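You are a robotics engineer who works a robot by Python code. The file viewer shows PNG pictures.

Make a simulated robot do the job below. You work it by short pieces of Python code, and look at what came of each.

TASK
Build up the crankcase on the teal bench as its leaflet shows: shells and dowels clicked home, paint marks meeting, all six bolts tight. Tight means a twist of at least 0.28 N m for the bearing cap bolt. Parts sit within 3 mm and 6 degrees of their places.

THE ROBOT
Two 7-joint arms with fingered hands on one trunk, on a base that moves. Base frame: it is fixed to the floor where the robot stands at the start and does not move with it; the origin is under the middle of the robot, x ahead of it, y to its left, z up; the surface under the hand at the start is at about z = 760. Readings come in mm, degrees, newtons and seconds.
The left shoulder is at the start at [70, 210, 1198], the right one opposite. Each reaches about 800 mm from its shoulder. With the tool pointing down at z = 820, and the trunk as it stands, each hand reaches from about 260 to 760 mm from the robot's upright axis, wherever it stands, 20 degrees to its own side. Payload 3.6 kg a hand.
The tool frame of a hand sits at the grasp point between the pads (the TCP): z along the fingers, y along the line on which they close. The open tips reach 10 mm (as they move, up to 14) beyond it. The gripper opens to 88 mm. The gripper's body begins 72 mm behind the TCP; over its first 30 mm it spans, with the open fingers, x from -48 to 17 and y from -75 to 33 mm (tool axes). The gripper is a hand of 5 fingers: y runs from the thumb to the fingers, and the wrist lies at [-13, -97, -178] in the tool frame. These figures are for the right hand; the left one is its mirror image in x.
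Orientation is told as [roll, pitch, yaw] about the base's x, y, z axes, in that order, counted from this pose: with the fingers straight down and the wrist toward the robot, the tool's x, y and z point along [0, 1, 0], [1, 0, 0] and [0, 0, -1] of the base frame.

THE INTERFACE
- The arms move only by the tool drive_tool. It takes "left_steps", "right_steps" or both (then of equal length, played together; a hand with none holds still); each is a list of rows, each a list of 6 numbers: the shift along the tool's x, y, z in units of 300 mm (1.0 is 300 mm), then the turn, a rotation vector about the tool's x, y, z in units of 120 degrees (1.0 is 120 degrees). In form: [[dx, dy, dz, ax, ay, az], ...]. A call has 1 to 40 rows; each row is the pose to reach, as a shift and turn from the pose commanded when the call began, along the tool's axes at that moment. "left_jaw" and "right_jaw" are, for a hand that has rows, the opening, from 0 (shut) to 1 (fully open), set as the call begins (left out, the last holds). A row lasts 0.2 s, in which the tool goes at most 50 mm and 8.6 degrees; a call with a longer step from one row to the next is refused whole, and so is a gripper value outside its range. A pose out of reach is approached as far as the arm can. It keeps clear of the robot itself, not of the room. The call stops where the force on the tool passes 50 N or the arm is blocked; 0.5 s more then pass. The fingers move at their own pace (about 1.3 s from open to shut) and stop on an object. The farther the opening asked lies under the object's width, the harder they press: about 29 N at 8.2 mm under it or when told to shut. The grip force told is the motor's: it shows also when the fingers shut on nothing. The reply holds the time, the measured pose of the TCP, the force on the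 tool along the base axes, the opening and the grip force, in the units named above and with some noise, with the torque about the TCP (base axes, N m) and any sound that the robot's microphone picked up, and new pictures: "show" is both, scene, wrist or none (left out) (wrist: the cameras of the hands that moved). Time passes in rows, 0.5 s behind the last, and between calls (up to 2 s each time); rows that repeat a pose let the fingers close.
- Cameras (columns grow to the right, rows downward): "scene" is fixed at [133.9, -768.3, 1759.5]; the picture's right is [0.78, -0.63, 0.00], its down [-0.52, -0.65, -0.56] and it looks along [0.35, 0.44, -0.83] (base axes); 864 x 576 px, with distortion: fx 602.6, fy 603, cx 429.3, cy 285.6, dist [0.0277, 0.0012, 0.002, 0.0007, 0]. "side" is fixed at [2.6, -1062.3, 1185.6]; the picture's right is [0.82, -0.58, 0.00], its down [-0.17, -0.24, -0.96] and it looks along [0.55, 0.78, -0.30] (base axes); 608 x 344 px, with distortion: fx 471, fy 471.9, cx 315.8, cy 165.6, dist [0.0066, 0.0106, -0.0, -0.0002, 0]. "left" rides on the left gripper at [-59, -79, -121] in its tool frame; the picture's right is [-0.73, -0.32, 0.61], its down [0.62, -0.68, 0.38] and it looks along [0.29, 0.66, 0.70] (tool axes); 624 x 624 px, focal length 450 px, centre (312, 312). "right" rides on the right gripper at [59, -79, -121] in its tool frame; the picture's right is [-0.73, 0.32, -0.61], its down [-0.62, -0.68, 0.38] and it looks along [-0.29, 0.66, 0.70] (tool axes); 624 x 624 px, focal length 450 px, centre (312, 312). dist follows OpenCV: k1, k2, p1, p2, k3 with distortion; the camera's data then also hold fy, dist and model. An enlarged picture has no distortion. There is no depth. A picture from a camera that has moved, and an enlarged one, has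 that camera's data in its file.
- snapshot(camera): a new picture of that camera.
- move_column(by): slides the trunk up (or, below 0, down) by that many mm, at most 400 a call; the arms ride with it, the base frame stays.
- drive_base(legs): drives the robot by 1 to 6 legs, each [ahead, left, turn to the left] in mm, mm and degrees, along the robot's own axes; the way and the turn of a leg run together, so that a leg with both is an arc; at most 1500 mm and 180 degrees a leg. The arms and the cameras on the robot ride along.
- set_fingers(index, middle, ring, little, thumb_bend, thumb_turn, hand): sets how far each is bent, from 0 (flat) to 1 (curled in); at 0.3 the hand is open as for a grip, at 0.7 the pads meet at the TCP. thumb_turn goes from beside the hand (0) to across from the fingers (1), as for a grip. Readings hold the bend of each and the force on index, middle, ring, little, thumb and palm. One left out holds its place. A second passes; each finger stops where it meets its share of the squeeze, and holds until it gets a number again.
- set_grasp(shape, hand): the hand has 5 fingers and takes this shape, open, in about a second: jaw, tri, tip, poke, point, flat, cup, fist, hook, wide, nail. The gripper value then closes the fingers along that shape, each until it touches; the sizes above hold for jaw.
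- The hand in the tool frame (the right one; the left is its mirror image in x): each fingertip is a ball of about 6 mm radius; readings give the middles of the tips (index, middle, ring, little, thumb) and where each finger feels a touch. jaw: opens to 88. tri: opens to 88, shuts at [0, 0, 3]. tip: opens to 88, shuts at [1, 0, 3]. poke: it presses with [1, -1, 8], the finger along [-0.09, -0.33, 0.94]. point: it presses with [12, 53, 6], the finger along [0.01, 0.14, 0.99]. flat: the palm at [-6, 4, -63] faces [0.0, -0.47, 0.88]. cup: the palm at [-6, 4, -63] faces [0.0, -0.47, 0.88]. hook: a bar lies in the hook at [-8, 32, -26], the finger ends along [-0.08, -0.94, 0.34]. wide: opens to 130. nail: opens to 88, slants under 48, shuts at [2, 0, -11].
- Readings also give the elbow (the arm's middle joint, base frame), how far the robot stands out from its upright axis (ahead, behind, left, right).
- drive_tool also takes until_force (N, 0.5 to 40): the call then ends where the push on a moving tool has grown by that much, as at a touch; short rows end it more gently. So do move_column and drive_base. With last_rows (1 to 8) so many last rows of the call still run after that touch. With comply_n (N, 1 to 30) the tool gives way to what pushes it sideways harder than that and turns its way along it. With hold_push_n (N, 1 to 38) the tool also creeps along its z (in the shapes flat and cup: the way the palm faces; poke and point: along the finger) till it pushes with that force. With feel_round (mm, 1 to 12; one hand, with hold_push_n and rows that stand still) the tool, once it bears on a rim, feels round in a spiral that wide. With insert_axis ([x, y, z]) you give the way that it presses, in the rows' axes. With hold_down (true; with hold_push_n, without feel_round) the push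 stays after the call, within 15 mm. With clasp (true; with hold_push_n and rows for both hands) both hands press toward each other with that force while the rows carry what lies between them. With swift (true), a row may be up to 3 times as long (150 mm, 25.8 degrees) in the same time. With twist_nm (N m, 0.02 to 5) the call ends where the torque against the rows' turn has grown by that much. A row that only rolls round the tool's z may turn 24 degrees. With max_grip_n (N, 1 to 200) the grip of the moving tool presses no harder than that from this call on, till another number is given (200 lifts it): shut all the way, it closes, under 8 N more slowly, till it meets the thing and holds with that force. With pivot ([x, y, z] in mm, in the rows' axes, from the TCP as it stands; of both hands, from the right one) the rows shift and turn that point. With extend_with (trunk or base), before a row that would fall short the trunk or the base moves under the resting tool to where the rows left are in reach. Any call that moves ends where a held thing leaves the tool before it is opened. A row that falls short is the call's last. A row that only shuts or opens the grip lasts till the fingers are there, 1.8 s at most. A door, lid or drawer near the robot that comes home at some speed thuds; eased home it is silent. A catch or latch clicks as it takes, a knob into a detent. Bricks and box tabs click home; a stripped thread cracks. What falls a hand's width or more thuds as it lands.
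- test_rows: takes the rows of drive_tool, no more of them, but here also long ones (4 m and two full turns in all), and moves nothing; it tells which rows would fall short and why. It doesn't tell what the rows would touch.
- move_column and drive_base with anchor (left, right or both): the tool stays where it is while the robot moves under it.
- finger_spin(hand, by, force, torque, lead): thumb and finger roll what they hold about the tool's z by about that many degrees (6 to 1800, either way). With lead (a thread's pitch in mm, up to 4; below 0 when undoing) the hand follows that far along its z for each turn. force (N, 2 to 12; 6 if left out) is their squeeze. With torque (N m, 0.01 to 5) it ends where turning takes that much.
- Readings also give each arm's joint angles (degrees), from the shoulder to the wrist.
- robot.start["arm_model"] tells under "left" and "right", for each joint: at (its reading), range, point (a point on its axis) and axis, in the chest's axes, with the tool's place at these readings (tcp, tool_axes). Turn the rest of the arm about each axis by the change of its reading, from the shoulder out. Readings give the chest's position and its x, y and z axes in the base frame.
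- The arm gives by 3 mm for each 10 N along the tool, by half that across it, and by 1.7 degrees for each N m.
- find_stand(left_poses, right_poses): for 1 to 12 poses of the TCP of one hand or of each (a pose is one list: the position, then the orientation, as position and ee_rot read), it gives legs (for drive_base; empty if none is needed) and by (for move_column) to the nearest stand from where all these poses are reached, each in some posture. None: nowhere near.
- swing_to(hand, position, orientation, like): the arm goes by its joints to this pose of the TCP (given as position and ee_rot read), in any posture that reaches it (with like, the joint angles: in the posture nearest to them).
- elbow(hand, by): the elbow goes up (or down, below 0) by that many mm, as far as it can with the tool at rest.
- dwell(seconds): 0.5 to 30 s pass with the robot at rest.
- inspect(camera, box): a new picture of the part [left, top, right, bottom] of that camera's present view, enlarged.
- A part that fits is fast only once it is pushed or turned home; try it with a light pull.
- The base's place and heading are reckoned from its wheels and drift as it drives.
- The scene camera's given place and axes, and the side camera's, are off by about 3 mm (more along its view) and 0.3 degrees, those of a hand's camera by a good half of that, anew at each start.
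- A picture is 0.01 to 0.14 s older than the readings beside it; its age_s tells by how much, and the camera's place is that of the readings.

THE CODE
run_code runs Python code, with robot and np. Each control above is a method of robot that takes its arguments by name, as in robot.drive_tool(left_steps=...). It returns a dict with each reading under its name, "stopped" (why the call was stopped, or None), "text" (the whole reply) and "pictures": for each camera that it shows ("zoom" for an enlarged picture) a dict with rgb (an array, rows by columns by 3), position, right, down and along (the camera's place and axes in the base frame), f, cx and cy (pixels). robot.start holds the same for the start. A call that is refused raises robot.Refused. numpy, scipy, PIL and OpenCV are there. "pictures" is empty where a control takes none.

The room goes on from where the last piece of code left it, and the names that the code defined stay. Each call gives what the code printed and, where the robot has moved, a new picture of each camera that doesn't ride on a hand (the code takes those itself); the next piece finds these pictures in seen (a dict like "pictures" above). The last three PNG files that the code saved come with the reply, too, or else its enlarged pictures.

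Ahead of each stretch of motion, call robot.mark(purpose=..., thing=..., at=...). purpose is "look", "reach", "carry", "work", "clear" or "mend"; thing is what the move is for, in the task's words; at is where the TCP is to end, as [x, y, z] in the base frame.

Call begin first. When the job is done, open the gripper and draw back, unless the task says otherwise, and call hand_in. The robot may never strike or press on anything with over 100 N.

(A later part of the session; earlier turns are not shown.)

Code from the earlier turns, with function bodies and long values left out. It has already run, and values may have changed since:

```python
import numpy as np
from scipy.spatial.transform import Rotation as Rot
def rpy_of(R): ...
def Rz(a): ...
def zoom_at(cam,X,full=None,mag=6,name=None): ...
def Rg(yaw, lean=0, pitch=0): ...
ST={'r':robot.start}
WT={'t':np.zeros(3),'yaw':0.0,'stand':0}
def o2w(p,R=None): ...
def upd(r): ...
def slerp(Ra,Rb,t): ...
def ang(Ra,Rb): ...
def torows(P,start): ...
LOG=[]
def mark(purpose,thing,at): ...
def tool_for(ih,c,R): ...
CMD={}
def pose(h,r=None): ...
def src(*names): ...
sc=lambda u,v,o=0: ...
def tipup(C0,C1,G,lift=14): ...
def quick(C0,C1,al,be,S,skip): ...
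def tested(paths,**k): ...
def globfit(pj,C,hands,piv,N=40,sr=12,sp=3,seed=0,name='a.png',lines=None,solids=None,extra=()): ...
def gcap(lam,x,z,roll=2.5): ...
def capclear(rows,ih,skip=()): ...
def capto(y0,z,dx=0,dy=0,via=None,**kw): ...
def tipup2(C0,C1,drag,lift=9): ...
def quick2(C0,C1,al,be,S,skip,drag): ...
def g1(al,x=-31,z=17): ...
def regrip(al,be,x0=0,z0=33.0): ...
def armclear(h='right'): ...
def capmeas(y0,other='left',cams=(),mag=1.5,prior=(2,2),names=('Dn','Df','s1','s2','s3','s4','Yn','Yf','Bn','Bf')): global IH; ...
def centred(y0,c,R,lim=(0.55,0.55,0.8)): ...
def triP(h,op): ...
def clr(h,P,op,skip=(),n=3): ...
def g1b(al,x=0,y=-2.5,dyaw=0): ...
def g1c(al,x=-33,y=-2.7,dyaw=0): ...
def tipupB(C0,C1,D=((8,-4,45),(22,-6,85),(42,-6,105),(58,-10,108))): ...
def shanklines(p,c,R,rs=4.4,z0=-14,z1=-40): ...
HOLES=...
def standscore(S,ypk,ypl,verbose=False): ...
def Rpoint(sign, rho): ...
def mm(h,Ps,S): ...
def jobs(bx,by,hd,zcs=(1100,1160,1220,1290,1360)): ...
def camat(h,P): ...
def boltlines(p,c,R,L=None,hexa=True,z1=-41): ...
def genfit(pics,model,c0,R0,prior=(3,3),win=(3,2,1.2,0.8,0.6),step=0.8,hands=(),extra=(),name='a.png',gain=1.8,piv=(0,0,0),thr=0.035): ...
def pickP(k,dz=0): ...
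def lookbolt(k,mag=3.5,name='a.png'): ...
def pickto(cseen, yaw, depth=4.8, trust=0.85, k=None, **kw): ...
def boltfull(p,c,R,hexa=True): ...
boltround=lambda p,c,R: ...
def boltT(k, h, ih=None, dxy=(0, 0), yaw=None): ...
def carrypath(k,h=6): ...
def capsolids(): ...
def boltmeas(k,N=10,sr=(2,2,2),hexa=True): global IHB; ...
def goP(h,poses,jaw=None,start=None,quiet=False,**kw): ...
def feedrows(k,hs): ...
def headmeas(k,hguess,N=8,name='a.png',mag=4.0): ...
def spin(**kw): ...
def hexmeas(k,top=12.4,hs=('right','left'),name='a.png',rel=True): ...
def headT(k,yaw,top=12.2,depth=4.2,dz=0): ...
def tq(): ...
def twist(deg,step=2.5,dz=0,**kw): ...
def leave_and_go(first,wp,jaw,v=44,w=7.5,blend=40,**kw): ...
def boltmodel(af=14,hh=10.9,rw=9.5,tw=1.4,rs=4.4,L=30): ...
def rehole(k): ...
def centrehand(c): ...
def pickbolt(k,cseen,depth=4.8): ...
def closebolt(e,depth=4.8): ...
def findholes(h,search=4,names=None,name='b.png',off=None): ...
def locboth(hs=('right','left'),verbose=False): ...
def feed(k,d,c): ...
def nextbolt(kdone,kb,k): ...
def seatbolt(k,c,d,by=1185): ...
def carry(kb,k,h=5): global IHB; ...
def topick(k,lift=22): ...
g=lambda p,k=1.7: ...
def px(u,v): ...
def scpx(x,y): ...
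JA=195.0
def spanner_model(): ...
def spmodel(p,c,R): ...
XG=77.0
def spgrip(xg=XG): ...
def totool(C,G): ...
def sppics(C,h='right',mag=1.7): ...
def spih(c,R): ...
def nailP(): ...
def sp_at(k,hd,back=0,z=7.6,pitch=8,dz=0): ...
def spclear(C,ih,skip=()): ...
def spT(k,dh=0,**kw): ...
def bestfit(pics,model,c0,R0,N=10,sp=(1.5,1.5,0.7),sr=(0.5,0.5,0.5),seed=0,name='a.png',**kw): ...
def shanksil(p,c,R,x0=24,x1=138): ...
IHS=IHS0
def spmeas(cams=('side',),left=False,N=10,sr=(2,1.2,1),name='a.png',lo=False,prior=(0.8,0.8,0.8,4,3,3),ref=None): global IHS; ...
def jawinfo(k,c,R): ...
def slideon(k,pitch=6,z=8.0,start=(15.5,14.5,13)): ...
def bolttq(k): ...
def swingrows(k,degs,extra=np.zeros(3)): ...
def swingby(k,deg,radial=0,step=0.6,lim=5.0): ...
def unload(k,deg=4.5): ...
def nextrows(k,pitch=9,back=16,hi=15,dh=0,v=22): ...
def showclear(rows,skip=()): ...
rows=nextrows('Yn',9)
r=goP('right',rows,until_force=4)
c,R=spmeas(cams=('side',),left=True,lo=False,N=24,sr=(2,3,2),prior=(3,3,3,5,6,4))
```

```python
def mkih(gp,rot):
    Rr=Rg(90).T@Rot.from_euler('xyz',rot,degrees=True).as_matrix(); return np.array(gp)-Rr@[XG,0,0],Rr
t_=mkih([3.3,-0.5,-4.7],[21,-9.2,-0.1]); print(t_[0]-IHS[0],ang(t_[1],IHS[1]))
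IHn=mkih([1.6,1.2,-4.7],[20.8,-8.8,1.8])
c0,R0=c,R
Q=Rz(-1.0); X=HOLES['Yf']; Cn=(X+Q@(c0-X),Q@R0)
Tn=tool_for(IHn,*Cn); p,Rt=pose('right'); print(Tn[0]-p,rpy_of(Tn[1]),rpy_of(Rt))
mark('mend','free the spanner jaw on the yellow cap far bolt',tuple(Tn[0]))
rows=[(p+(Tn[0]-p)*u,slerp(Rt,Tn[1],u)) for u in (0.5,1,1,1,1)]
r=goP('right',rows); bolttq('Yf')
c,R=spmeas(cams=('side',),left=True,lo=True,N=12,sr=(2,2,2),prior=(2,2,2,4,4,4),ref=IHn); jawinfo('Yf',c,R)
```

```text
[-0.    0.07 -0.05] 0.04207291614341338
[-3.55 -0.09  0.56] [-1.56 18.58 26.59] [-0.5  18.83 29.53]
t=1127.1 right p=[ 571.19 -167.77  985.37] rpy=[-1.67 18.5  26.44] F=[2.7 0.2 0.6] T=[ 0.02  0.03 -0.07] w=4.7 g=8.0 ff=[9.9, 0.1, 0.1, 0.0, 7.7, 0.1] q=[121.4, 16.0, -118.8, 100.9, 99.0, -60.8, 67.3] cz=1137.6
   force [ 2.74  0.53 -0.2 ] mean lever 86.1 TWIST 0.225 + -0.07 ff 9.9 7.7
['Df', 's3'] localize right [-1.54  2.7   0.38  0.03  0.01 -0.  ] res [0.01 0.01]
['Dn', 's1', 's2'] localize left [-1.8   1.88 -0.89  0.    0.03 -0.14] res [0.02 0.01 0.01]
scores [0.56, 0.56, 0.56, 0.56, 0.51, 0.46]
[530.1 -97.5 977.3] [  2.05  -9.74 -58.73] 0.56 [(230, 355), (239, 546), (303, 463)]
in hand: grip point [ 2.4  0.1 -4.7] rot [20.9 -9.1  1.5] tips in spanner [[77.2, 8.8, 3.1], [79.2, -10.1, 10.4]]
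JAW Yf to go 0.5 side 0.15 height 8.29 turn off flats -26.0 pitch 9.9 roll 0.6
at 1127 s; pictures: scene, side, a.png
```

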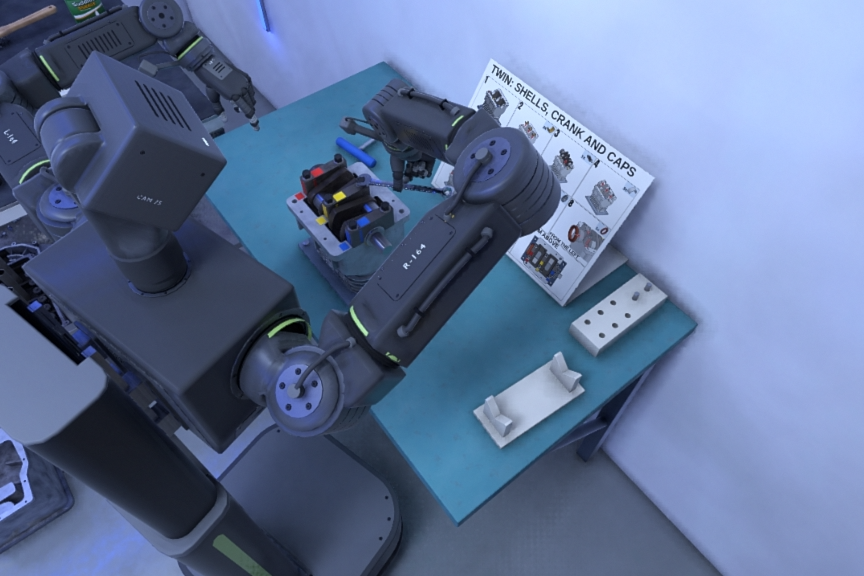

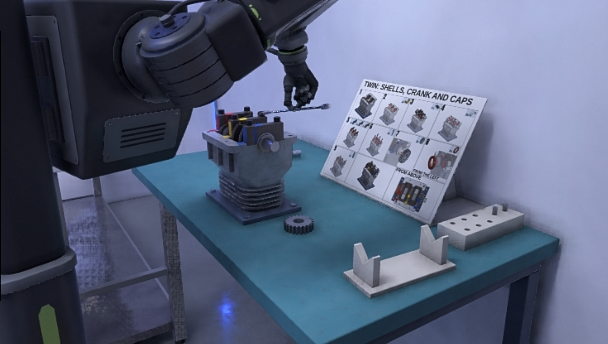

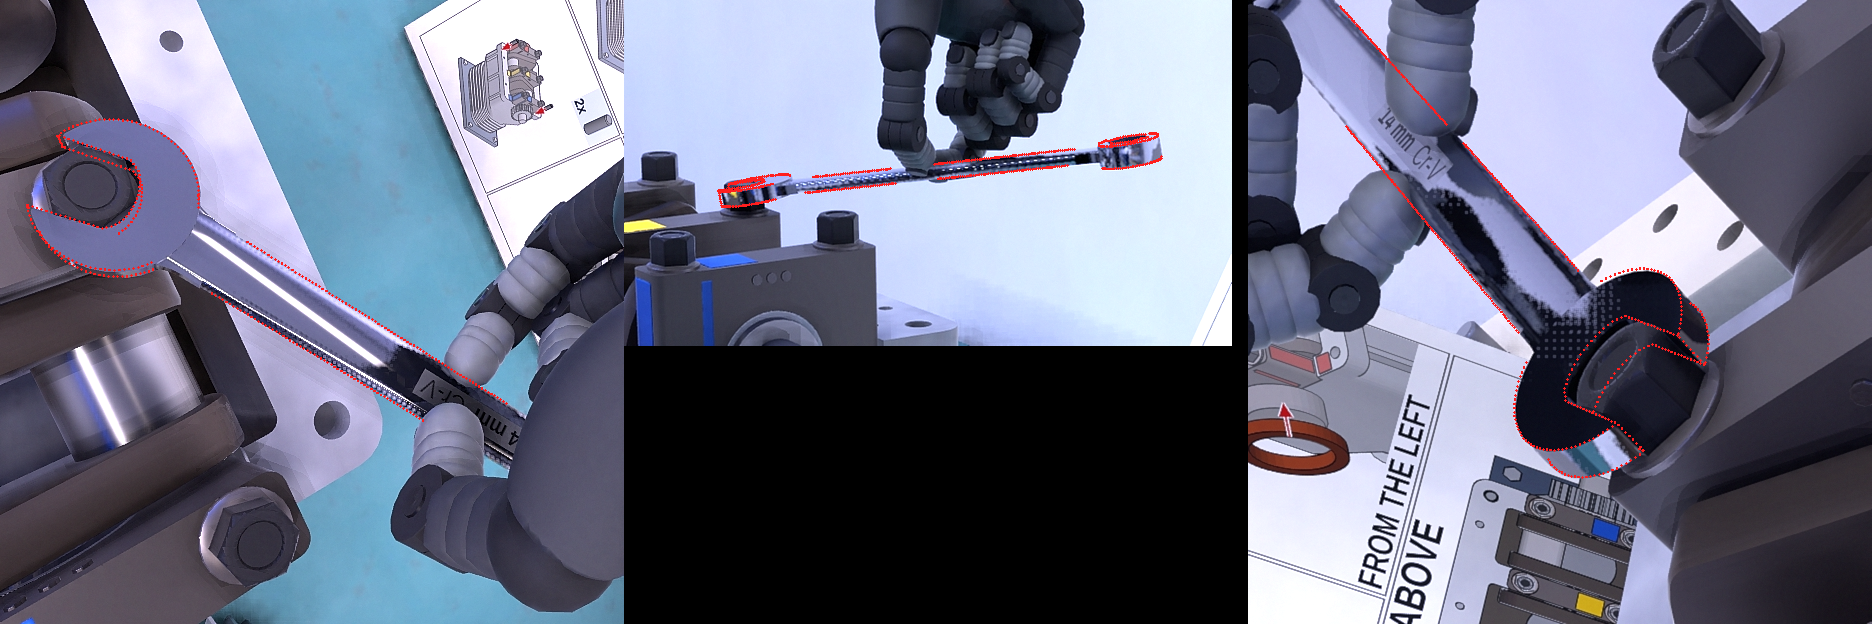

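```python
def drawrows(k,C,lat=0.7,ds=(1,2.2,3.6,5.2,7,9,11.5,14,16.5)):
    p,Rt=pose('right'); j=(C[1]@Rz(JA))[:,0]*[1,1,0]; j/=np.linalg.norm(j); u=(p-HOLES[k])*[1,1,0]; u/=np.linalg.norm(u); tn=np.cross([0,0,1],u)
    return [(p-j*d+tn*lat*min(1,(i+1)/2),Rt) for i,d in enumerate(ds)]
rows=drawrows('Yf',(c,R))
mark('clear','spanner off the yellow cap far bolt',tuple(rows[-1][0]))
r=goP('right',rows,until_force=5); bolttq('Yf')
c,R=spmeas(cams=('side',),left=True,lo=True,N=12,sr=(2,2,2),prior=(2,2,2,4,4,4)); jawinfo('Yf',c,R)
```

```text
t=1128.7 right p=[ 572.57 -168.09  984.77] rpy=[-1.66 18.69 26.53] F=[0.3 2.8 0.4] T=[-0.04  0.05 -0.03] w=4.7 g=7.7 ff=[9.5, 0.0, 0.1, 0.1, 7.9, 0.0] q=[121.1, 16.2, -118.7, 100.6, 98.9, -60.9, 66.8] cz=1137.6
   >> stopped in row 6 (right hand): the force on the tool changed by as much as was asked; the commanded pose now lies on the row's line, as far along as the tool got
   force [0.35 2.79 0.4 ] single lever 87.1 TWIST 0.155 + -0.03 ff 9.5 7.9
['Df', 's3'] localize right [-2.21  2.32  0.46  0.03  0.01 -0.  ] res [0.01 0.01]
['Dn', 's1', 's2'] localize left [-1.7   1.72 -0.82  0.01  0.03 -0.16] res [0.02 0.02 0.01]
scores [0.56, 0.56, 0.56, 0.55, 0.51, 0.43]
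[530.1 -97.6 977.3] [  2.09  -9.47 -58.38] 0.57 [(226, 359), (241, 547), (316, 465)]
in hand: grip point [ 3.9 -0.3 -4.5] rot [21.1 -8.9  1.8] tips in spanner [[78.8, 9.1, 2.9], [80.6, -9.8, 10.3]]
JAW Yf to go 0.6 side 0.13 height 8.31 turn off flats -25.7 pitch 9.7 roll 0.5
at 1129 s; pictures: scene, side, a.png
```

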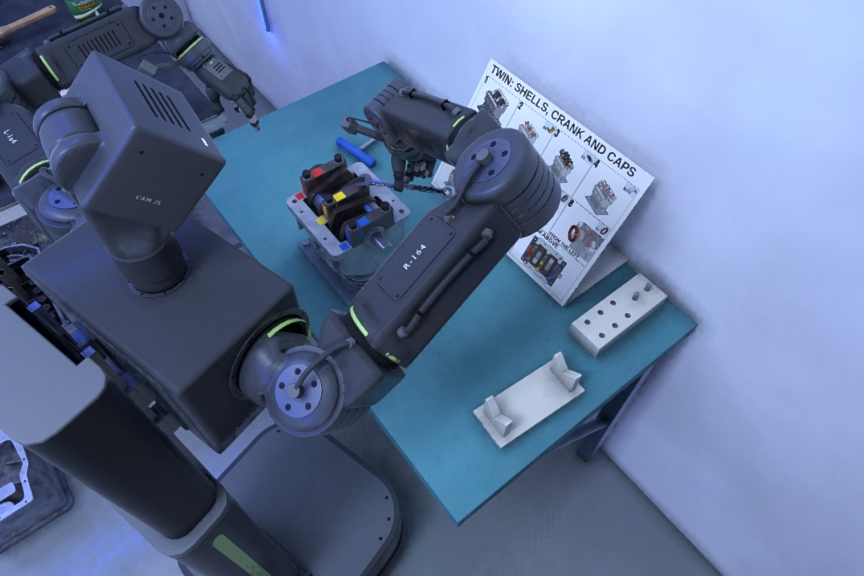

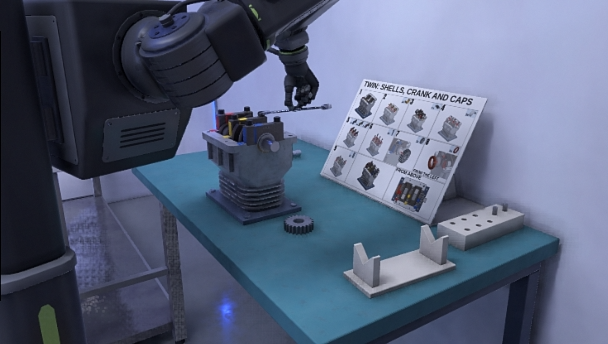

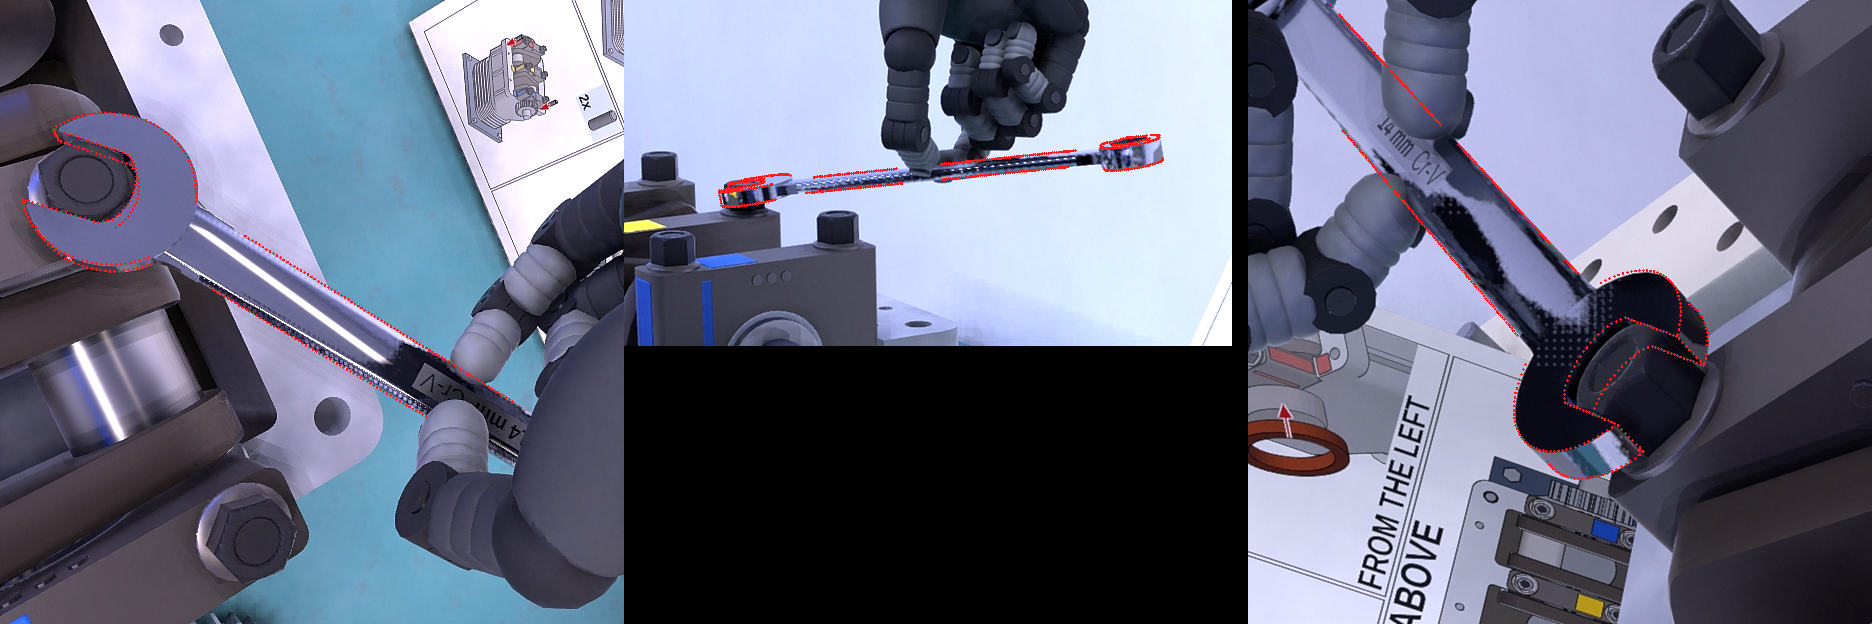

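```python
X=HOLES['Yf']+[0,0,10]
a=zoom_at('right',X,None,6); b=zoom_at('left',X,None,6); s_=zoom_at('side',X,None,6)
from PIL import Image
im=np.concatenate([a['rgb'],b['rgb']],1); Image.fromarray(im).save('a.png')
print(LOG[-1])
```

```text
clock: 1128.7
left_position: [416.5, 153.0, 1010.2]
left_ee_rot: [0.2, -4.8, -62.6]
left_force: [0.8, -1.0, -0.4]
left_torque: [-0.02, -0.01, -0.01]
left_gripper_width: 57.4
left_finger_force: 0.1
left_shape: tip
left_bend: [0.43, 0.93, 0.95, 0.96, 0.43, 1.0]
left_finger forces: [0.0, 0.0, 0.0, 0.0, 0.0, 0.1]
left_fingertips: [[0.4, 35.4, 3.4], [6.6, -2.9, -39.9], [21.0, -5.4, -47.2], [31.0, -7.3, -51.1], [0.0, -35.5, 1.7]]
left_joint angles: [87.6, 85.5, -79.8, 105.2, 127.6, -75.5, -60.8]
left_elbow: [84.7, 244.2, 1141.6]
right_position: [569.0, -153.4, 984.3]
right_ee_rot: [-1.6, 18.7, 27.6]
right_force: [0.3, 2.8, 0.4]
right_torque: [-0.04, 0.05, -0.03]
right_gripper_width: 4.7
right_finger_force: 7.7
right_shape: nail
right_bend: [0.75, 1.0, 1.0, 1.0, 0.5, 1.0]
right_finger forces: [9.5, 0.0, 0.1, 0.1, 7.9, 0.0]
right_fingertips: [[3.3, 7.2, -10.7], [-7.0, -2.4, -49.1], [-21.5, -4.0, -55.3], [-32.0, -4.3, -58.7], [0.9, -13.0, -11.1]]
right_touch: [[-0.2, 3.3, -8.7], -, -, -, [-0.2, -8.2, -4.7]]
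right_joint angles: [121.1, 16.2, -118.7, 100.6, 98.9, -60.9, 66.8]
right_elbow: [497.6, -453.0, 1282.8]
right joints allow a turn about the tool's z of: [60.0, -100.0]
trunk travel left (down, up): [-674.0, 266.0]
robot x, y, heading: [104.2, -279.0, 15.6]
stands out: [543.0, 267.0, 576.0, 336.0]
chest position: [105.4, -279.3, 1137.6]
chest axes: [[0.9632, 0.2688, -0.0028], [-0.2688, 0.9632, -0.0018], [0.0022, 0.0025, 1.0]]
stopped in row 6 (right hand): the force on the tool changed by as much as was asked; the commanded pose now lies on the row's line, as far along as the tool got
at 1129 s; pictures: a.png
```

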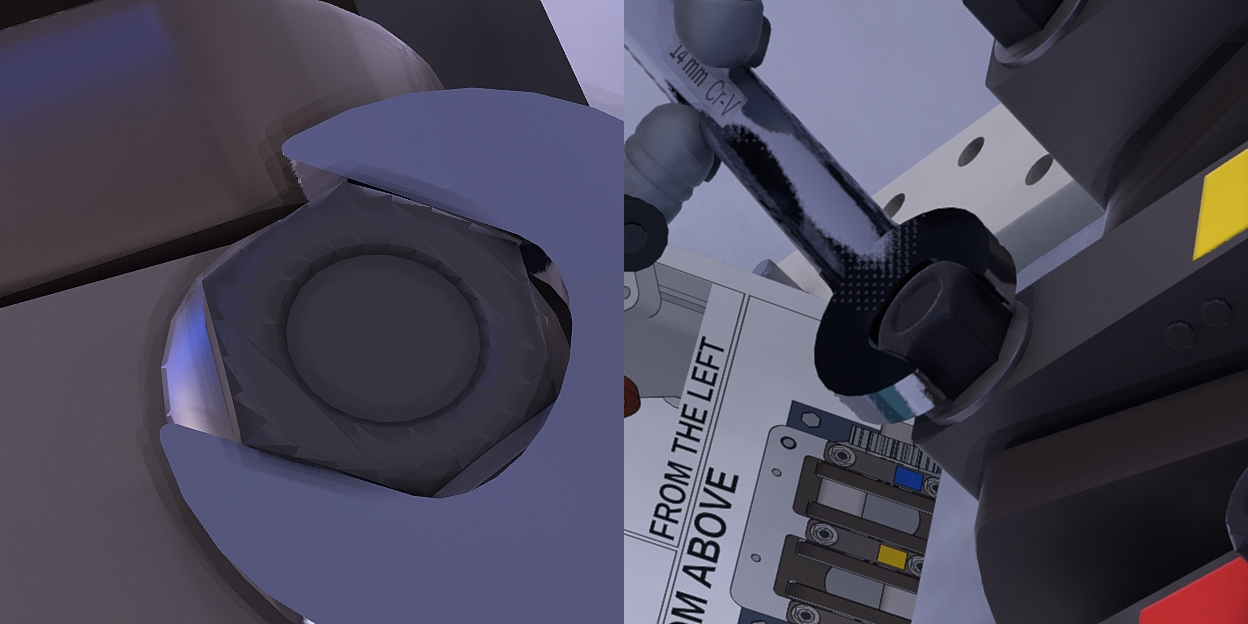

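```python
def sptq(k,r=None):
    r=r or ST['r']; Q=Rz(WT['yaw']); F=Q@np.array(r.get('right_mean force',r['right_force'])); T_=Q@np.array(r['right_torque']); arm=(pose('right')[0]-HOLES[k])*1e-3; u=arm*[1,1,0]/np.linalg.norm(arm[:2])
    t1=np.cross(arm,F)[2]; print('   ','mean' if 'right_mean force' in r else 'single','pull',round(-F@u,2),'tang',round(np.cross(u,F)[2],2),'Fz',round(F[2],2),'TWIST',round(t1,3),'+',round(T_[2],2),'T',T_.round(2),'ff',r['right_finger forces'][0],r['right_finger forces'][4]); return t1+T_[2]
r=upd(robot.dwell(seconds=1.0)); print(r['text']); sptq('Yf')
```

```text
clock: 1129.7
left_position: [415.1, 152.2, 1010.3]
left_ee_rot: [0.2, -4.8, -62.6]
left_force: [-0.5, -0.1, 0.2]
left_mean force: [-0.27, -0.19, 0.12]
left_torque: [-0.01, -0.01, 0.02]
left_gripper_width: 57.4
left_finger_force: 0.1
left_shape: tip
left_bend: [0.43, 0.93, 0.95, 0.96, 0.43, 1.0]
left_finger forces: [0.0, 0.0, 0.0, 0.0, 0.0, 0.0]
left_fingertips: [[0.4, 35.4, 3.4], [6.6, -2.9, -39.9], [21.0, -5.4, -47.2], [31.0, -7.3, -51.1], [0.0, -35.5, 1.7]]
left_joint angles: [87.6, 85.5, -79.8, 105.1, 127.6, -75.5, -60.8]
left_elbow: [84.7, 244.2, 1141.6]
right_position: [569.8, -152.2, 986.2]
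right_ee_rot: [-1.6, 18.7, 27.6]
right_force: [-1.8, 1.0, -0.4]
right_mean force: [-0.9, 1.81, -0.62]
right_torque: [-0.01, 0.0, -0.02]
right_gripper_width: 4.7
right_finger_force: 8.0
right_shape: nail
right_bend: [0.75, 1.0, 1.0, 1.0, 0.5, 1.0]
right_finger forces: [9.4, 0.1, 0.1, 0.0, 8.4, 0.1]
right_fingertips: [[3.3, 7.2, -10.7], [-7.0, -2.4, -49.1], [-21.5, -4.0, -55.3], [-32.0, -4.3, -58.7], [0.9, -13.0, -11.1]]
right_touch: [[0.7, 3.1, -7.8], -, -, -, [0.9, -8.4, -5.5]]
right_joint angles: [121.0, 16.2, -118.7, 100.4, 99.0, -61.0, 66.5]
right_elbow: [498.4, -454.9, 1283.4]
trunk travel left (down, up): [-674.0, 266.0]
robot x, y, heading: [104.2, -278.9, 15.6]
stands out: [544.0, 267.0, 576.0, 336.0]
chest position: [105.0, -279.3, 1137.6]
chest axes: [[0.9631, 0.269, -0.0025], [-0.269, 0.9631, -0.0019], [0.0019, 0.0025, 1.0]]
    mean pull 2.01 tang 0.24 Fz -0.62 TWIST 0.021 + -0.02 T [-0.01  0.   -0.02] ff 9.4 8.4
at 1130 s; pictures: scene, side
```

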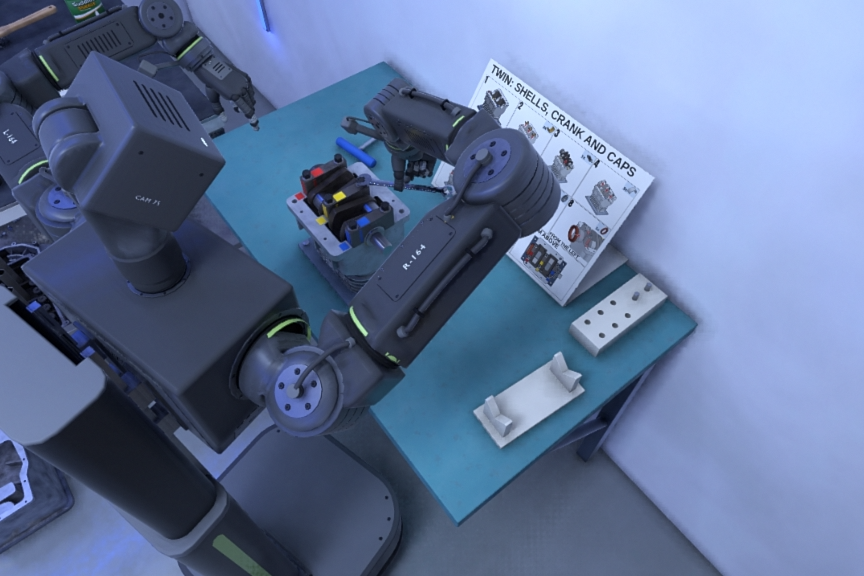

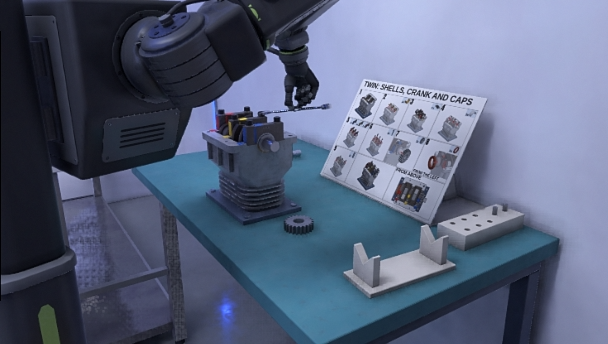

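```python
import re
for t in LOG[-16:]:
    d={l.split(':')[0]:l for l in t.split('\n')}
    print(' | '.join(d.get(k,'').replace('right_','') for k in ['clock','right_position','right_ee_rot','right_force','right_mean force','right_torque','right_finger forces']))
    for l in t.split('\n'):
        if 'heard' in l or 'stopped' in l or 'sound' in l: print('      ',l[:150])
```

```text
clock: 1096.2 | position: [519.9, -362.2, 756.1] | ee_rot: [-0.1, -0.2, 79.8] | force: [-1.4, 0.8, 4.4] | mean force: [-0.5, 0.27, 2.24] | torque: [0.04, 0.0, -0.07] | finger forces: [2.9, 0.0, 0.0, 0.0, 1.0, 0.0]
clock: 1097.7 | position: [520.4, -362.1, 755.6] | ee_rot: [-0.1, -0.2, 79.8] | force: [1.6, -0.1, 2.6] | mean force: [0.25, 0.62, 3.03] | torque: [-0.02, 0.05, 0.0] | finger forces: [7.6, 0.0, 0.0, 0.0, 6.5, 0.0]
clock: 1098.8 | position: [519.4, -362.3, 774.5] | ee_rot: [-0.1, -0.2, 79.8] | force: [-0.8, -0.5, -1.1] |  | torque: [0.01, 0.02, 0.02] | finger forces: [8.0, 0.1, 0.0, 0.0, 7.2, 0.0]
clock: 1100.7 | position: [518.3, -364.9, 800.4] | ee_rot: [-3.9, 28.4, 70.4] | force: [0.0, 0.5, -0.9] |  | torque: [0.0, -0.02, -0.03] | finger forces: [7.7, 0.0, 0.0, 0.1, 7.0, 0.0]
clock: 1104.7 | position: [604.7, -133.4, 1017.0] | ee_rot: [-22.7, 17.8, 41.8] | force: [-0.1, -0.7, -0.7] |  | torque: [0.01, 0.01, 0.0] | finger forces: [7.0, 0.0, 0.1, 0.0, 6.8, 0.0]
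clock: 1106.9 | position: [609.7, -132.1, 978.6] | ee_rot: [-1.5, 20.2, 54.4] | force: [0.1, -0.6, -1.1] |  | torque: [0.01, 0.02, -0.01] | finger forces: [7.0, 0.1, 0.0, 0.1, 6.9, 0.0]
clock: 1109.4 | position: [595.8, -126.9, 979.0] | ee_rot: [-0.6, 18.8, 53.5] | force: [0.2, -1.0, -1.1] |  | torque: [0.02, 0.05, -0.01] | finger forces: [7.3, 0.1, 0.0, 0.0, 6.8, 0.1]
clock: 1113.8 | position: [583.7, -137.3, 979.5] | ee_rot: [-0.5, 18.9, 43.2] | force: [3.0, -0.6, -0.7] |  | torque: [-0.03, 0.03, -0.02] | finger forces: [9.4, 0.0, 0.1, 0.0, 6.5, 0.0]
clock: 1116.2 | position: [580.8, -143.0, 980.7] | ee_rot: [-0.7, 18.8, 39.7] | force: [4.1, -0.7, -0.5] | mean force: [3.81, 0.67, -0.95] | torque: [0.02, 0.01, -0.03] | finger forces: [9.5, 0.0, 0.0, 0.1, 6.3, 0.0]
clock: 1118.1 | position: [579.1, -143.4, 978.9] | ee_rot: [-0.5, 18.9, 37.2] | force: [4.2, -0.2, -0.1] | mean force: [4.1, 0.42, -0.67] | torque: [0.0, 0.03, -0.03] | finger forces: [9.8, 0.0, 0.1, 0.1, 6.1, 0.1]
clock: 1120.7 | position: [573.4, -147.1, 979.3] | ee_rot: [-0.8, 18.8, 31.9] | force: [3.6, 2.6, -0.2] | mean force: [3.49, 1.64, -0.52] | torque: [0.01, 0.01, 0.0] | finger forces: [10.5, 0.1, 0.0, 0.1, 5.2, 0.1]
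clock: 1123.5 | position: [565.6, -153.2, 979.7] | ee_rot: [-0.5, 18.9, 26.3] | force: [5.0, 1.7, -0.9] | mean force: [5.51, 3.0, -0.54] | torque: [-0.01, 0.04, -0.04] | finger forces: [11.3, 0.0, 0.0, 0.0, 4.8, 0.0]
clock: 1124.6 | position: [569.7, -150.8, 979.6] | ee_rot: [-0.4, 18.8, 30.7] | force: [0.3, -1.1, -0.9] |  | torque: [0.03, 0.07, 0.0] | finger forces: [9.7, 0.1, 0.0, 0.0, 7.1, 0.0]
clock: 1126.0 | position: [570.0, -152.5, 984.6] | ee_rot: [-0.4, 18.8, 30.6] | force: [-1.3, 1.1, -1.4] |  | torque: [0.0, 0.03, -0.02] | finger forces: [9.3, 0.0, 0.0, 0.0, 9.1, 0.0]
       stopped in row 5 (right hand): the force on the tool changed by as much as was asked; the commanded pose now lies on the row's line, as far along as t
clock: 1127.1 | position: [568.5, -153.4, 985.2] | ee_rot: [-1.6, 18.4, 27.5] | force: [2.7, 0.2, 0.6] | mean force: [2.73, 0.58, -0.2] | torque: [0.02, 0.03, -0.07] | finger forces: [9.9, 0.1, 0.1, 0.0, 7.7, 0.1]
clock: 1128.7 | position: [569.0, -153.4, 984.3] | ee_rot: [-1.6, 18.7, 27.6] | force: [0.3, 2.8, 0.4] |  | torque: [-0.04, 0.05, -0.03] | finger forces: [9.5, 0.0, 0.1, 0.1, 7.9, 0.0]
       stopped in row 6 (right hand): the force on the tool changed by as much as was asked; the commanded pose now lies on the row's line, as far along as t
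at 1130 s; pictures: none, as the robot has not moved
```

```python
def cmdshift(d,n=2,hold=2,**kw):
    p,Rt=o2w(*CMD['right']); rows=[(p+np.array(d)*(i+1)/n,Rt) for i in range(n)]; rows+=[rows[-1]]*hold
    return goP('right',rows,start=(p,Rt),quiet=True,**kw)
def jdir(k,R):
    j=(R@Rz(JA))[:,0]*[1,1,0]; j/=np.linalg.norm(j); u=(pose('right')[0]-HOLES[k])*[1,1,0]; u/=np.linalg.norm(u); return j,u,np.cross([0,0,1],u)
j,u,tn=jdir('Yf',R)
r=cmdshift(-3*j,hold=3); sptq('Yf'); print(r['right_fingertips'][0],r['right_fingertips'][4],r['right_touch'],[l for l in r['text'].split('\n') if 'heard' in l])
c,R=spmeas(cams=('side',),left=True,lo=True,N=12,sr=(2,2,2),prior=(2,2,2,4,4,4)); jawinfo('Yf',c,R)
```

```text
mean pull 6.28 tang -0.02 Fz -1.47 TWIST -0.002 + 0.01 T [-0.04 -0.01  0.01] ff 9.4 8.6
[3.3, 7.2, -10.7] [1.8, -11.8, -10.6] [[1.4, 2.8, -8.6], None, None, None, [2.2, -8.3, -4.3]] []
['Df', 's3'] localize right [-0.99  2.67  0.81  0.01  0.01  0.07] res [0.02 0.03]
['Dn', 's1', 's2'] localize left [-3.33  0.69 -0.03 -0.06  0.04 -0.16] res [0.02 0.01 0.01]
scores [0.55, 0.54, 0.54, 0.54, 0.51, 0.42]
[530.  -97.6 977.3] [  2.04  -9.59 -57.83] 0.55 [(210, 360), (248, 546), (298, 463)]
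in hand: grip point [ 4.5 -0.6 -4.4] rot [21.  -9.1  2.1] tips in spanner [[79.5, 9.4, 2.8], [80.3, -8.5, 9.5]]
JAW Yf to go 0.6 side -0.05 height 8.32 turn off flats -25.1 pitch 9.8 roll 0.5
at 1131 s; pictures: scene, side, a.png
```

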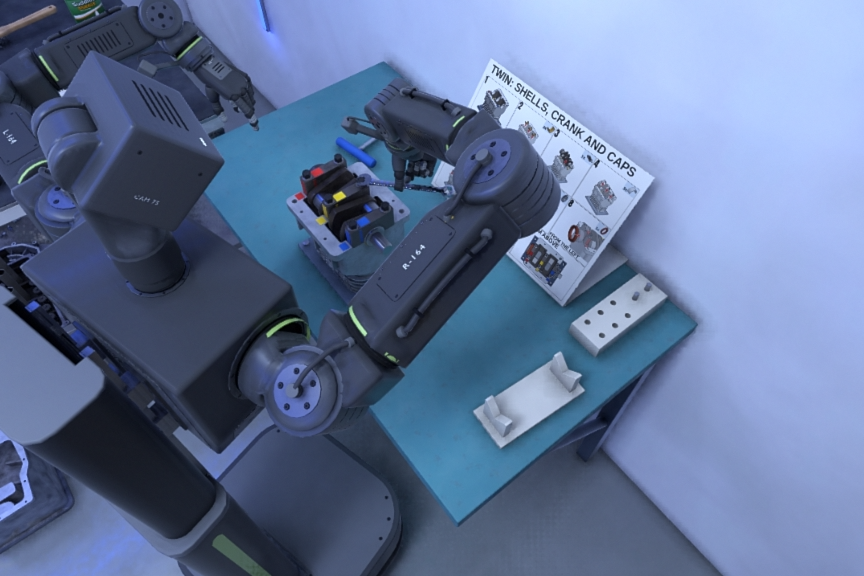

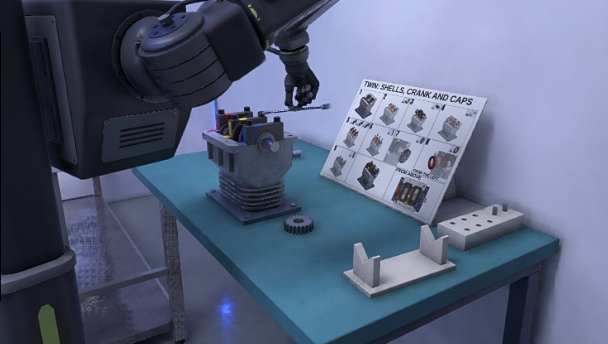

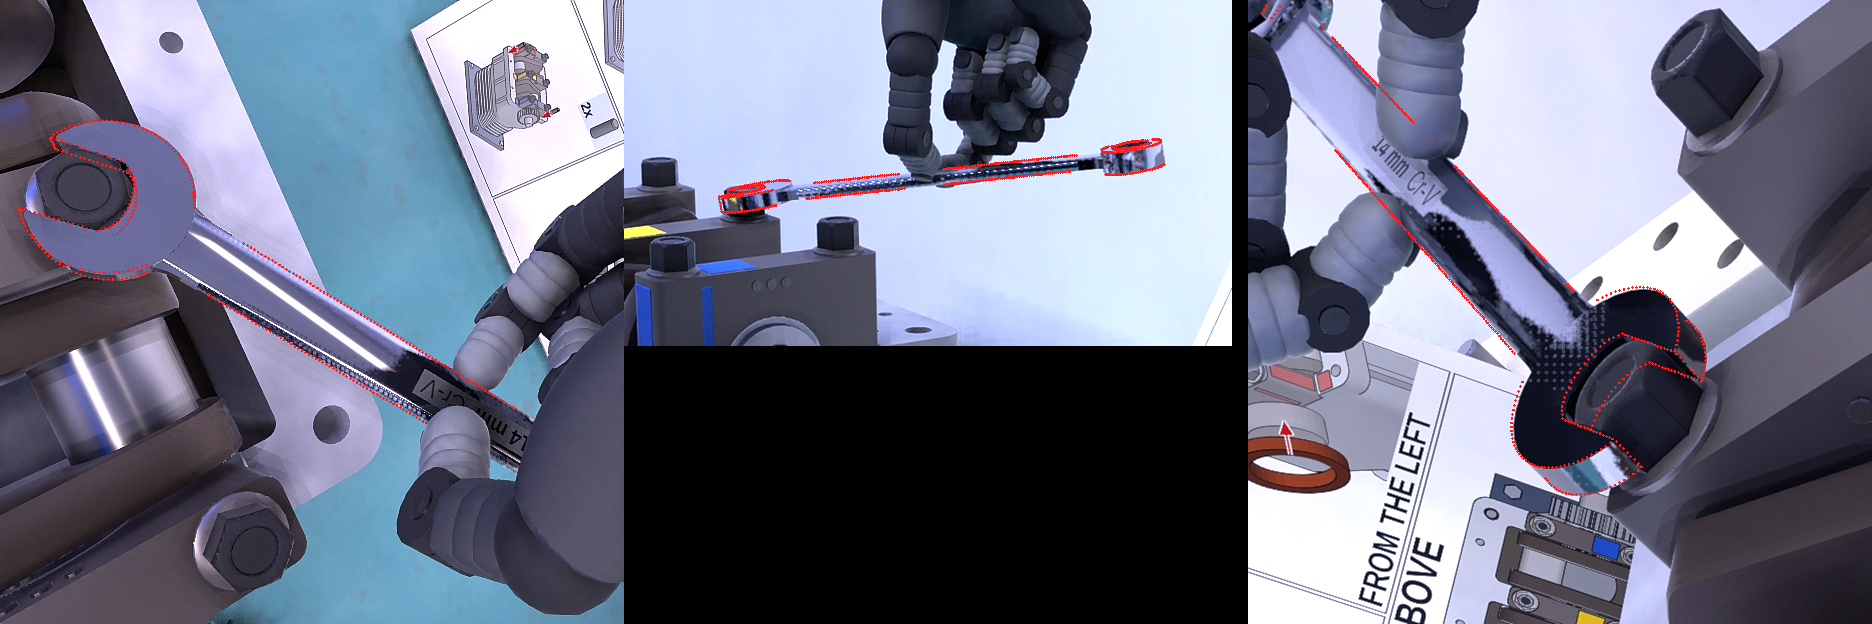

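```python
def cmdpath(ds,hold=0,**kw):
    p,Rt=o2w(*CMD['right']); rows=[(p+np.array(d),Rt) for d in ds]; rows+=[rows[-1]]*hold
    return goP('right',rows,start=(p,Rt),quiet=True,**kw)
def fing(r): print('   tips',r['right_fingertips'][0],r['right_fingertips'][4],'touch',r['right_touch'][0],r['right_touch'][4],[l for l in r['text'].split('\n') if 'heard' in l or 'stopped' in l])
mark('mend','free the spanner jaw on the yellow cap far bolt',tuple(pose('right')[0]))
r=cmdpath([tn*a for a in (0.7,1.4,2.0,1.2,0.4,-0.4,-1.2,-2,-1,0)],hold=3); sptq('Yf'); fing(r)
c,R=spmeas(cams=('side',),left=True,lo=True,N=12,sr=(2,2,2),prior=(2,2,2,4,4,4)); jawinfo('Yf',c,R)
```

```text
mean pull 5.64 tang 0.61 Fz -1.21 TWIST 0.054 + -0.01 T [-0.09 -0.01 -0.01] ff 9.5 8.2
   tips [3.3, 7.2, -10.7] [1.8, -11.8, -10.6] touch [1.2, 2.4, -7.8] [1.0, -7.5, -5.2] []
['Df', 's3'] localize right [-1.79  2.32  0.88  0.02  0.01  0.04] res [0.01 0.02]
['Dn', 's1', 's2'] localize left [-3.37  0.93  0.16 -0.06  0.04 -0.15] res [0.03 0.03 0.  ]
scores [0.54, 0.54, 0.54, 0.54, 0.47, 0.39]
[530.1 -97.6 977.3] [  2.2   -9.32 -58.15] 0.55 [(215, 361), (252, 546), (288, 463)]
in hand: grip point [ 5.3 -0.6 -4.2] rot [21.2 -8.8  1.9] tips in spanner [[80.3, 9.4, 2.9], [81.1, -8.4, 9.6]]
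JAW Yf to go 0.5 side 0.07 height 8.35 turn off flats -25.4 pitch 9.6 roll 0.3
at 1134 s; pictures: scene, side, a.png
```

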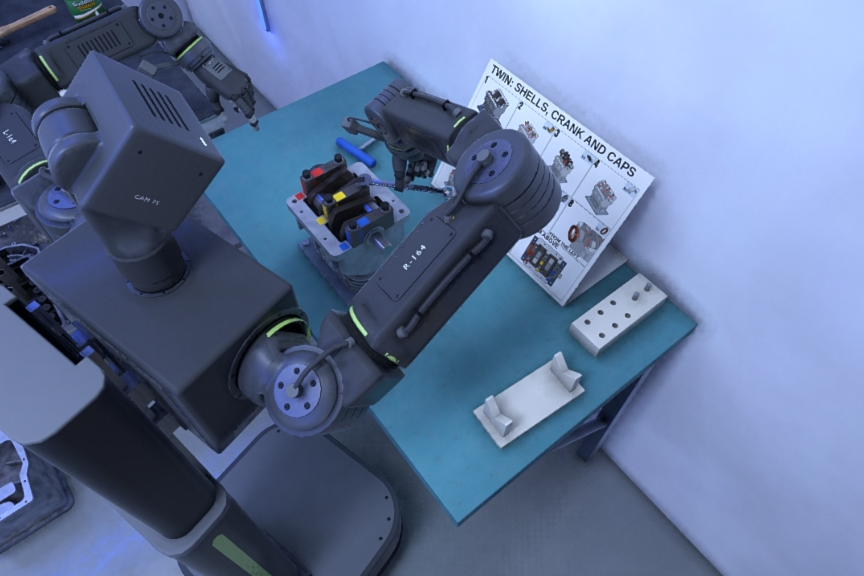

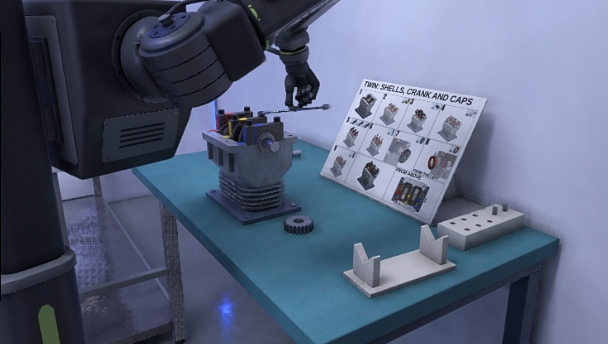

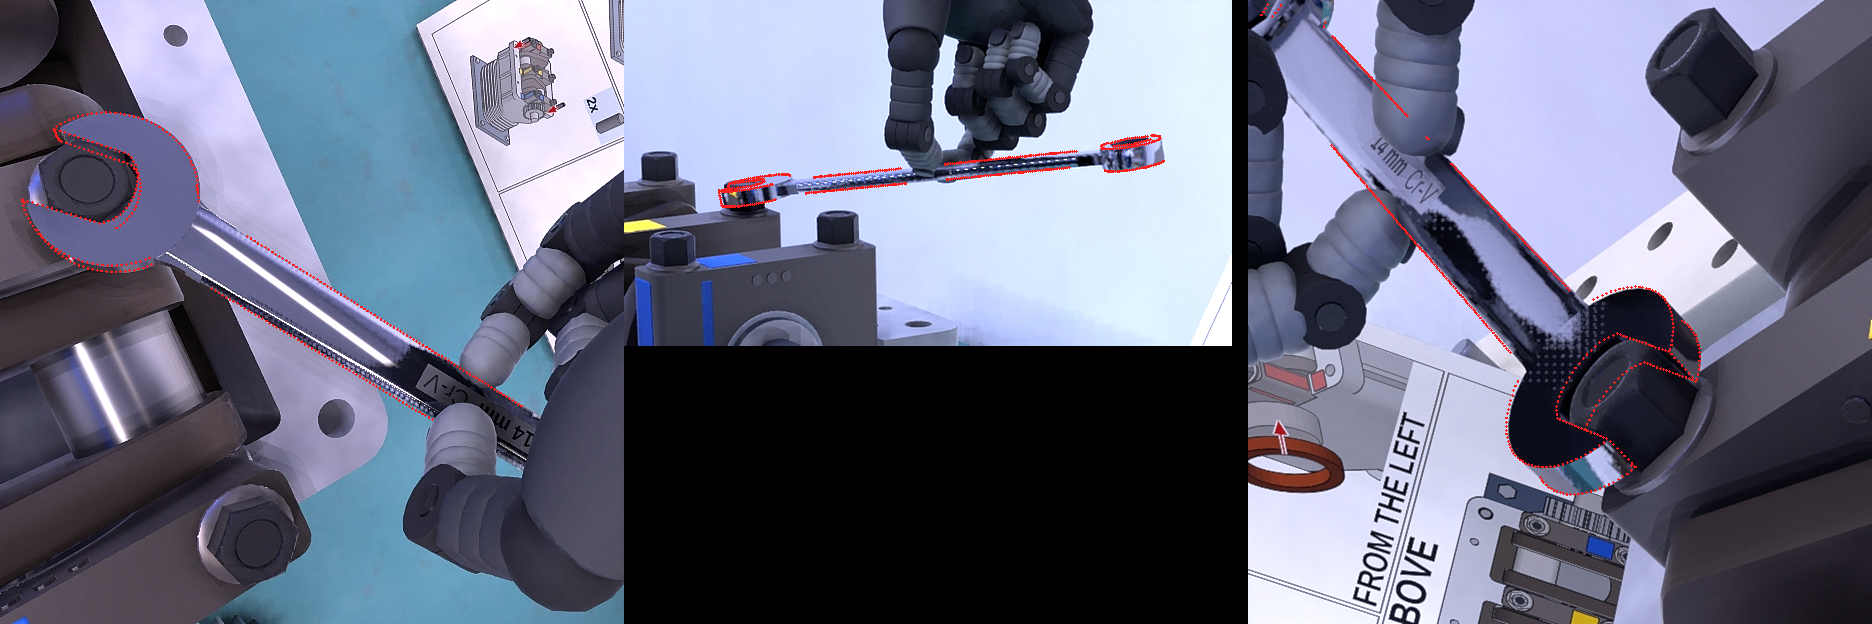

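```python
def tiltrows(k,R,degs,z=8.3,start=None):
    p,Rt=start or o2w(*CMD['right']); j,u,tn=jdir(k,R); ax=np.cross([0,0,1],j); X=HOLES[k]+[0,0,z]; out=[]
    for a in degs:
        Q=Rot.from_rotvec(np.radians(a)*ax).as_matrix(); out.append((X+Q@(p-X),Q@Rt))
    return out
rows=tiltrows('Yf',R,[1.5,3,4.5,6,7]); print(rows[-1][0]-o2w(*CMD['right'])[0],rpy_of(rows[-1][1]))
r=robot.test_rows(right_steps=torows(tiltrows('Yf',R,[5,10,15,20]),o2w(*CMD['right']))); print(r['text'][:200])
r=goP('right',rows+[rows[-1]]*3,start=o2w(*CMD['right']),quiet=True); sptq('Yf'); fing(r)
c,R=spmeas(cams=('side',),left=True,lo=True,N=12,sr=(2,2,2),prior=(2,2,2,4,4,4)); jawinfo('Yf',c,R)
```

```text
[-1.21  1.13 10.56] [-8.48 16.12 24.49]
every row is in reach
right fingertips at the last pose, as now bent (base frame): [[571.0, -141.0, 1021.0], [568.0, -138.0, 1062.0], [573.0, -149.0, 1073.0], [577.0, -155.0, 1080.0], [554.0, -149.0, 
    mean pull 4.61 tang 0.47 Fz -2.52 TWIST 0.041 + -0.01 T [-0.07 -0.01 -0.01] ff 9.5 7.9
   tips [3.3, 7.2, -10.7] [1.8, -11.8, -10.6] touch [0.7, 3.3, -8.4] [1.1, -7.7, -5.1] []
['Df', 's3'] localize right [-3.11  2.34  0.46  0.    0.02  0.09] res [0.02 0.03]
['Dn', 's1', 's2'] localize left [-3.42  0.84  0.05 -0.06  0.04 -0.15] res [0.02 0.02 0.01]
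scores [0.59, 0.58, 0.58, 0.58, 0.57, 0.47]
[530.3 -97.9 977.3] [  3.63 -15.82 -58.5 ] 0.57 [(240, 363), (241, 539), (302, 450)]
in hand: grip point [ 5.6 -0.5 -4. ] rot [20.8 -8.8  2. ] tips in spanner [[80.5, 9.3, 3.1], [81.3, -8.6, 9.6]]
JAW Yf to go 1.1 side -0.03 height 7.82 turn off flats -25.4 pitch 16.2 roll 0.7
at 1135 s; pictures: scene, side, a.png
```

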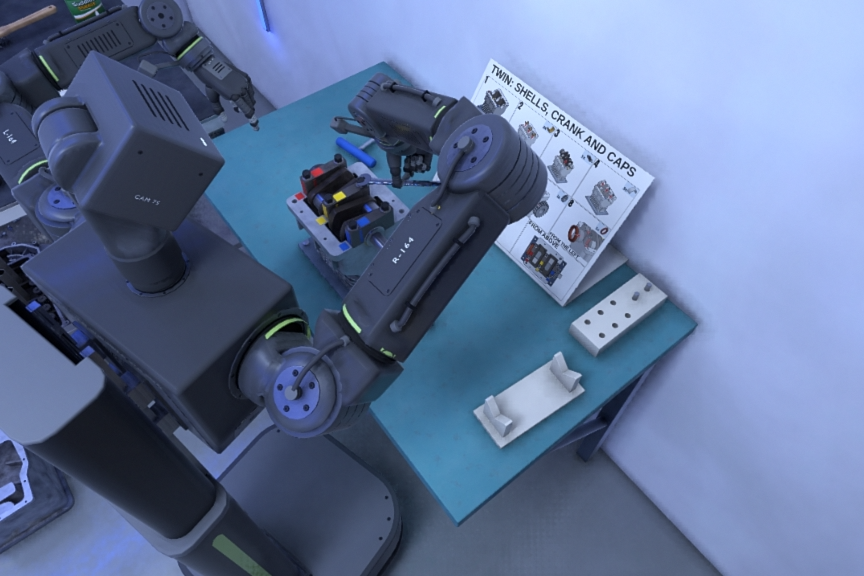

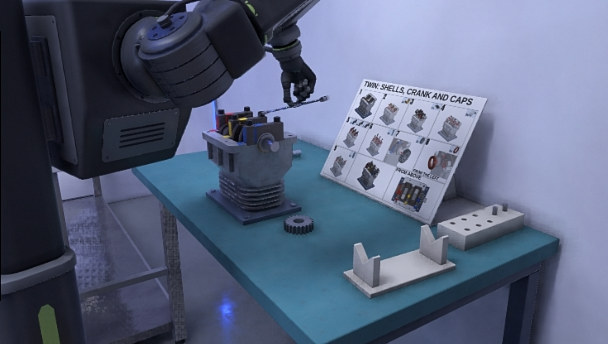

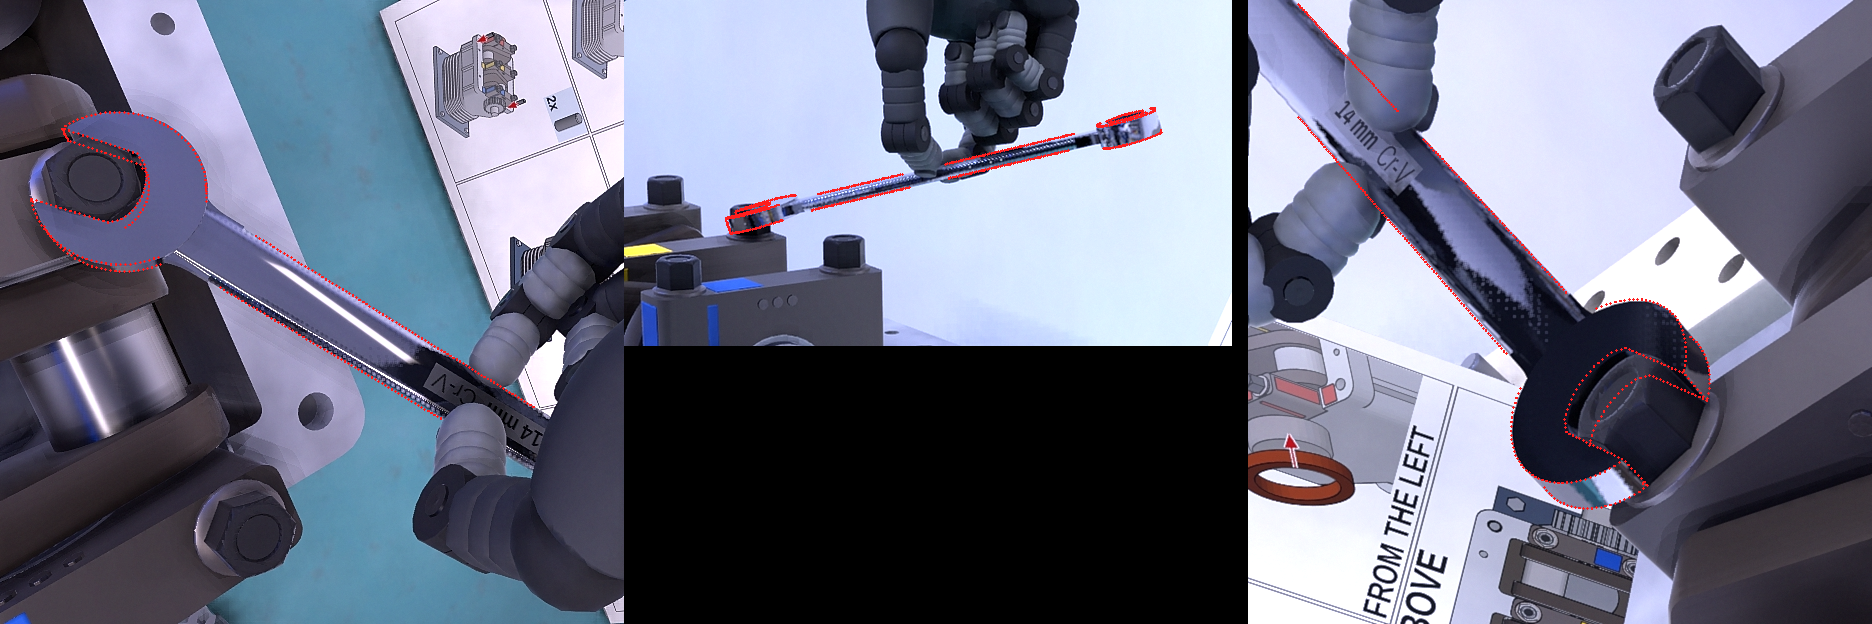

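```python
rs=[robot.snapshot(camera='side') for i in range(3)]
for r in rs: print({k:r[k] for k in r if k in('clock','right_force','right_torque','right_position','right_finger forces')}, list(r.keys())[:8])
```

```text
{} ['stopped', 'text', 'taken', 'pictures']
{} ['stopped', 'text', 'taken', 'pictures']
{} ['stopped', 'text', 'taken', 'pictures']
at 1135 s; pictures: none, as the robot has not moved
```

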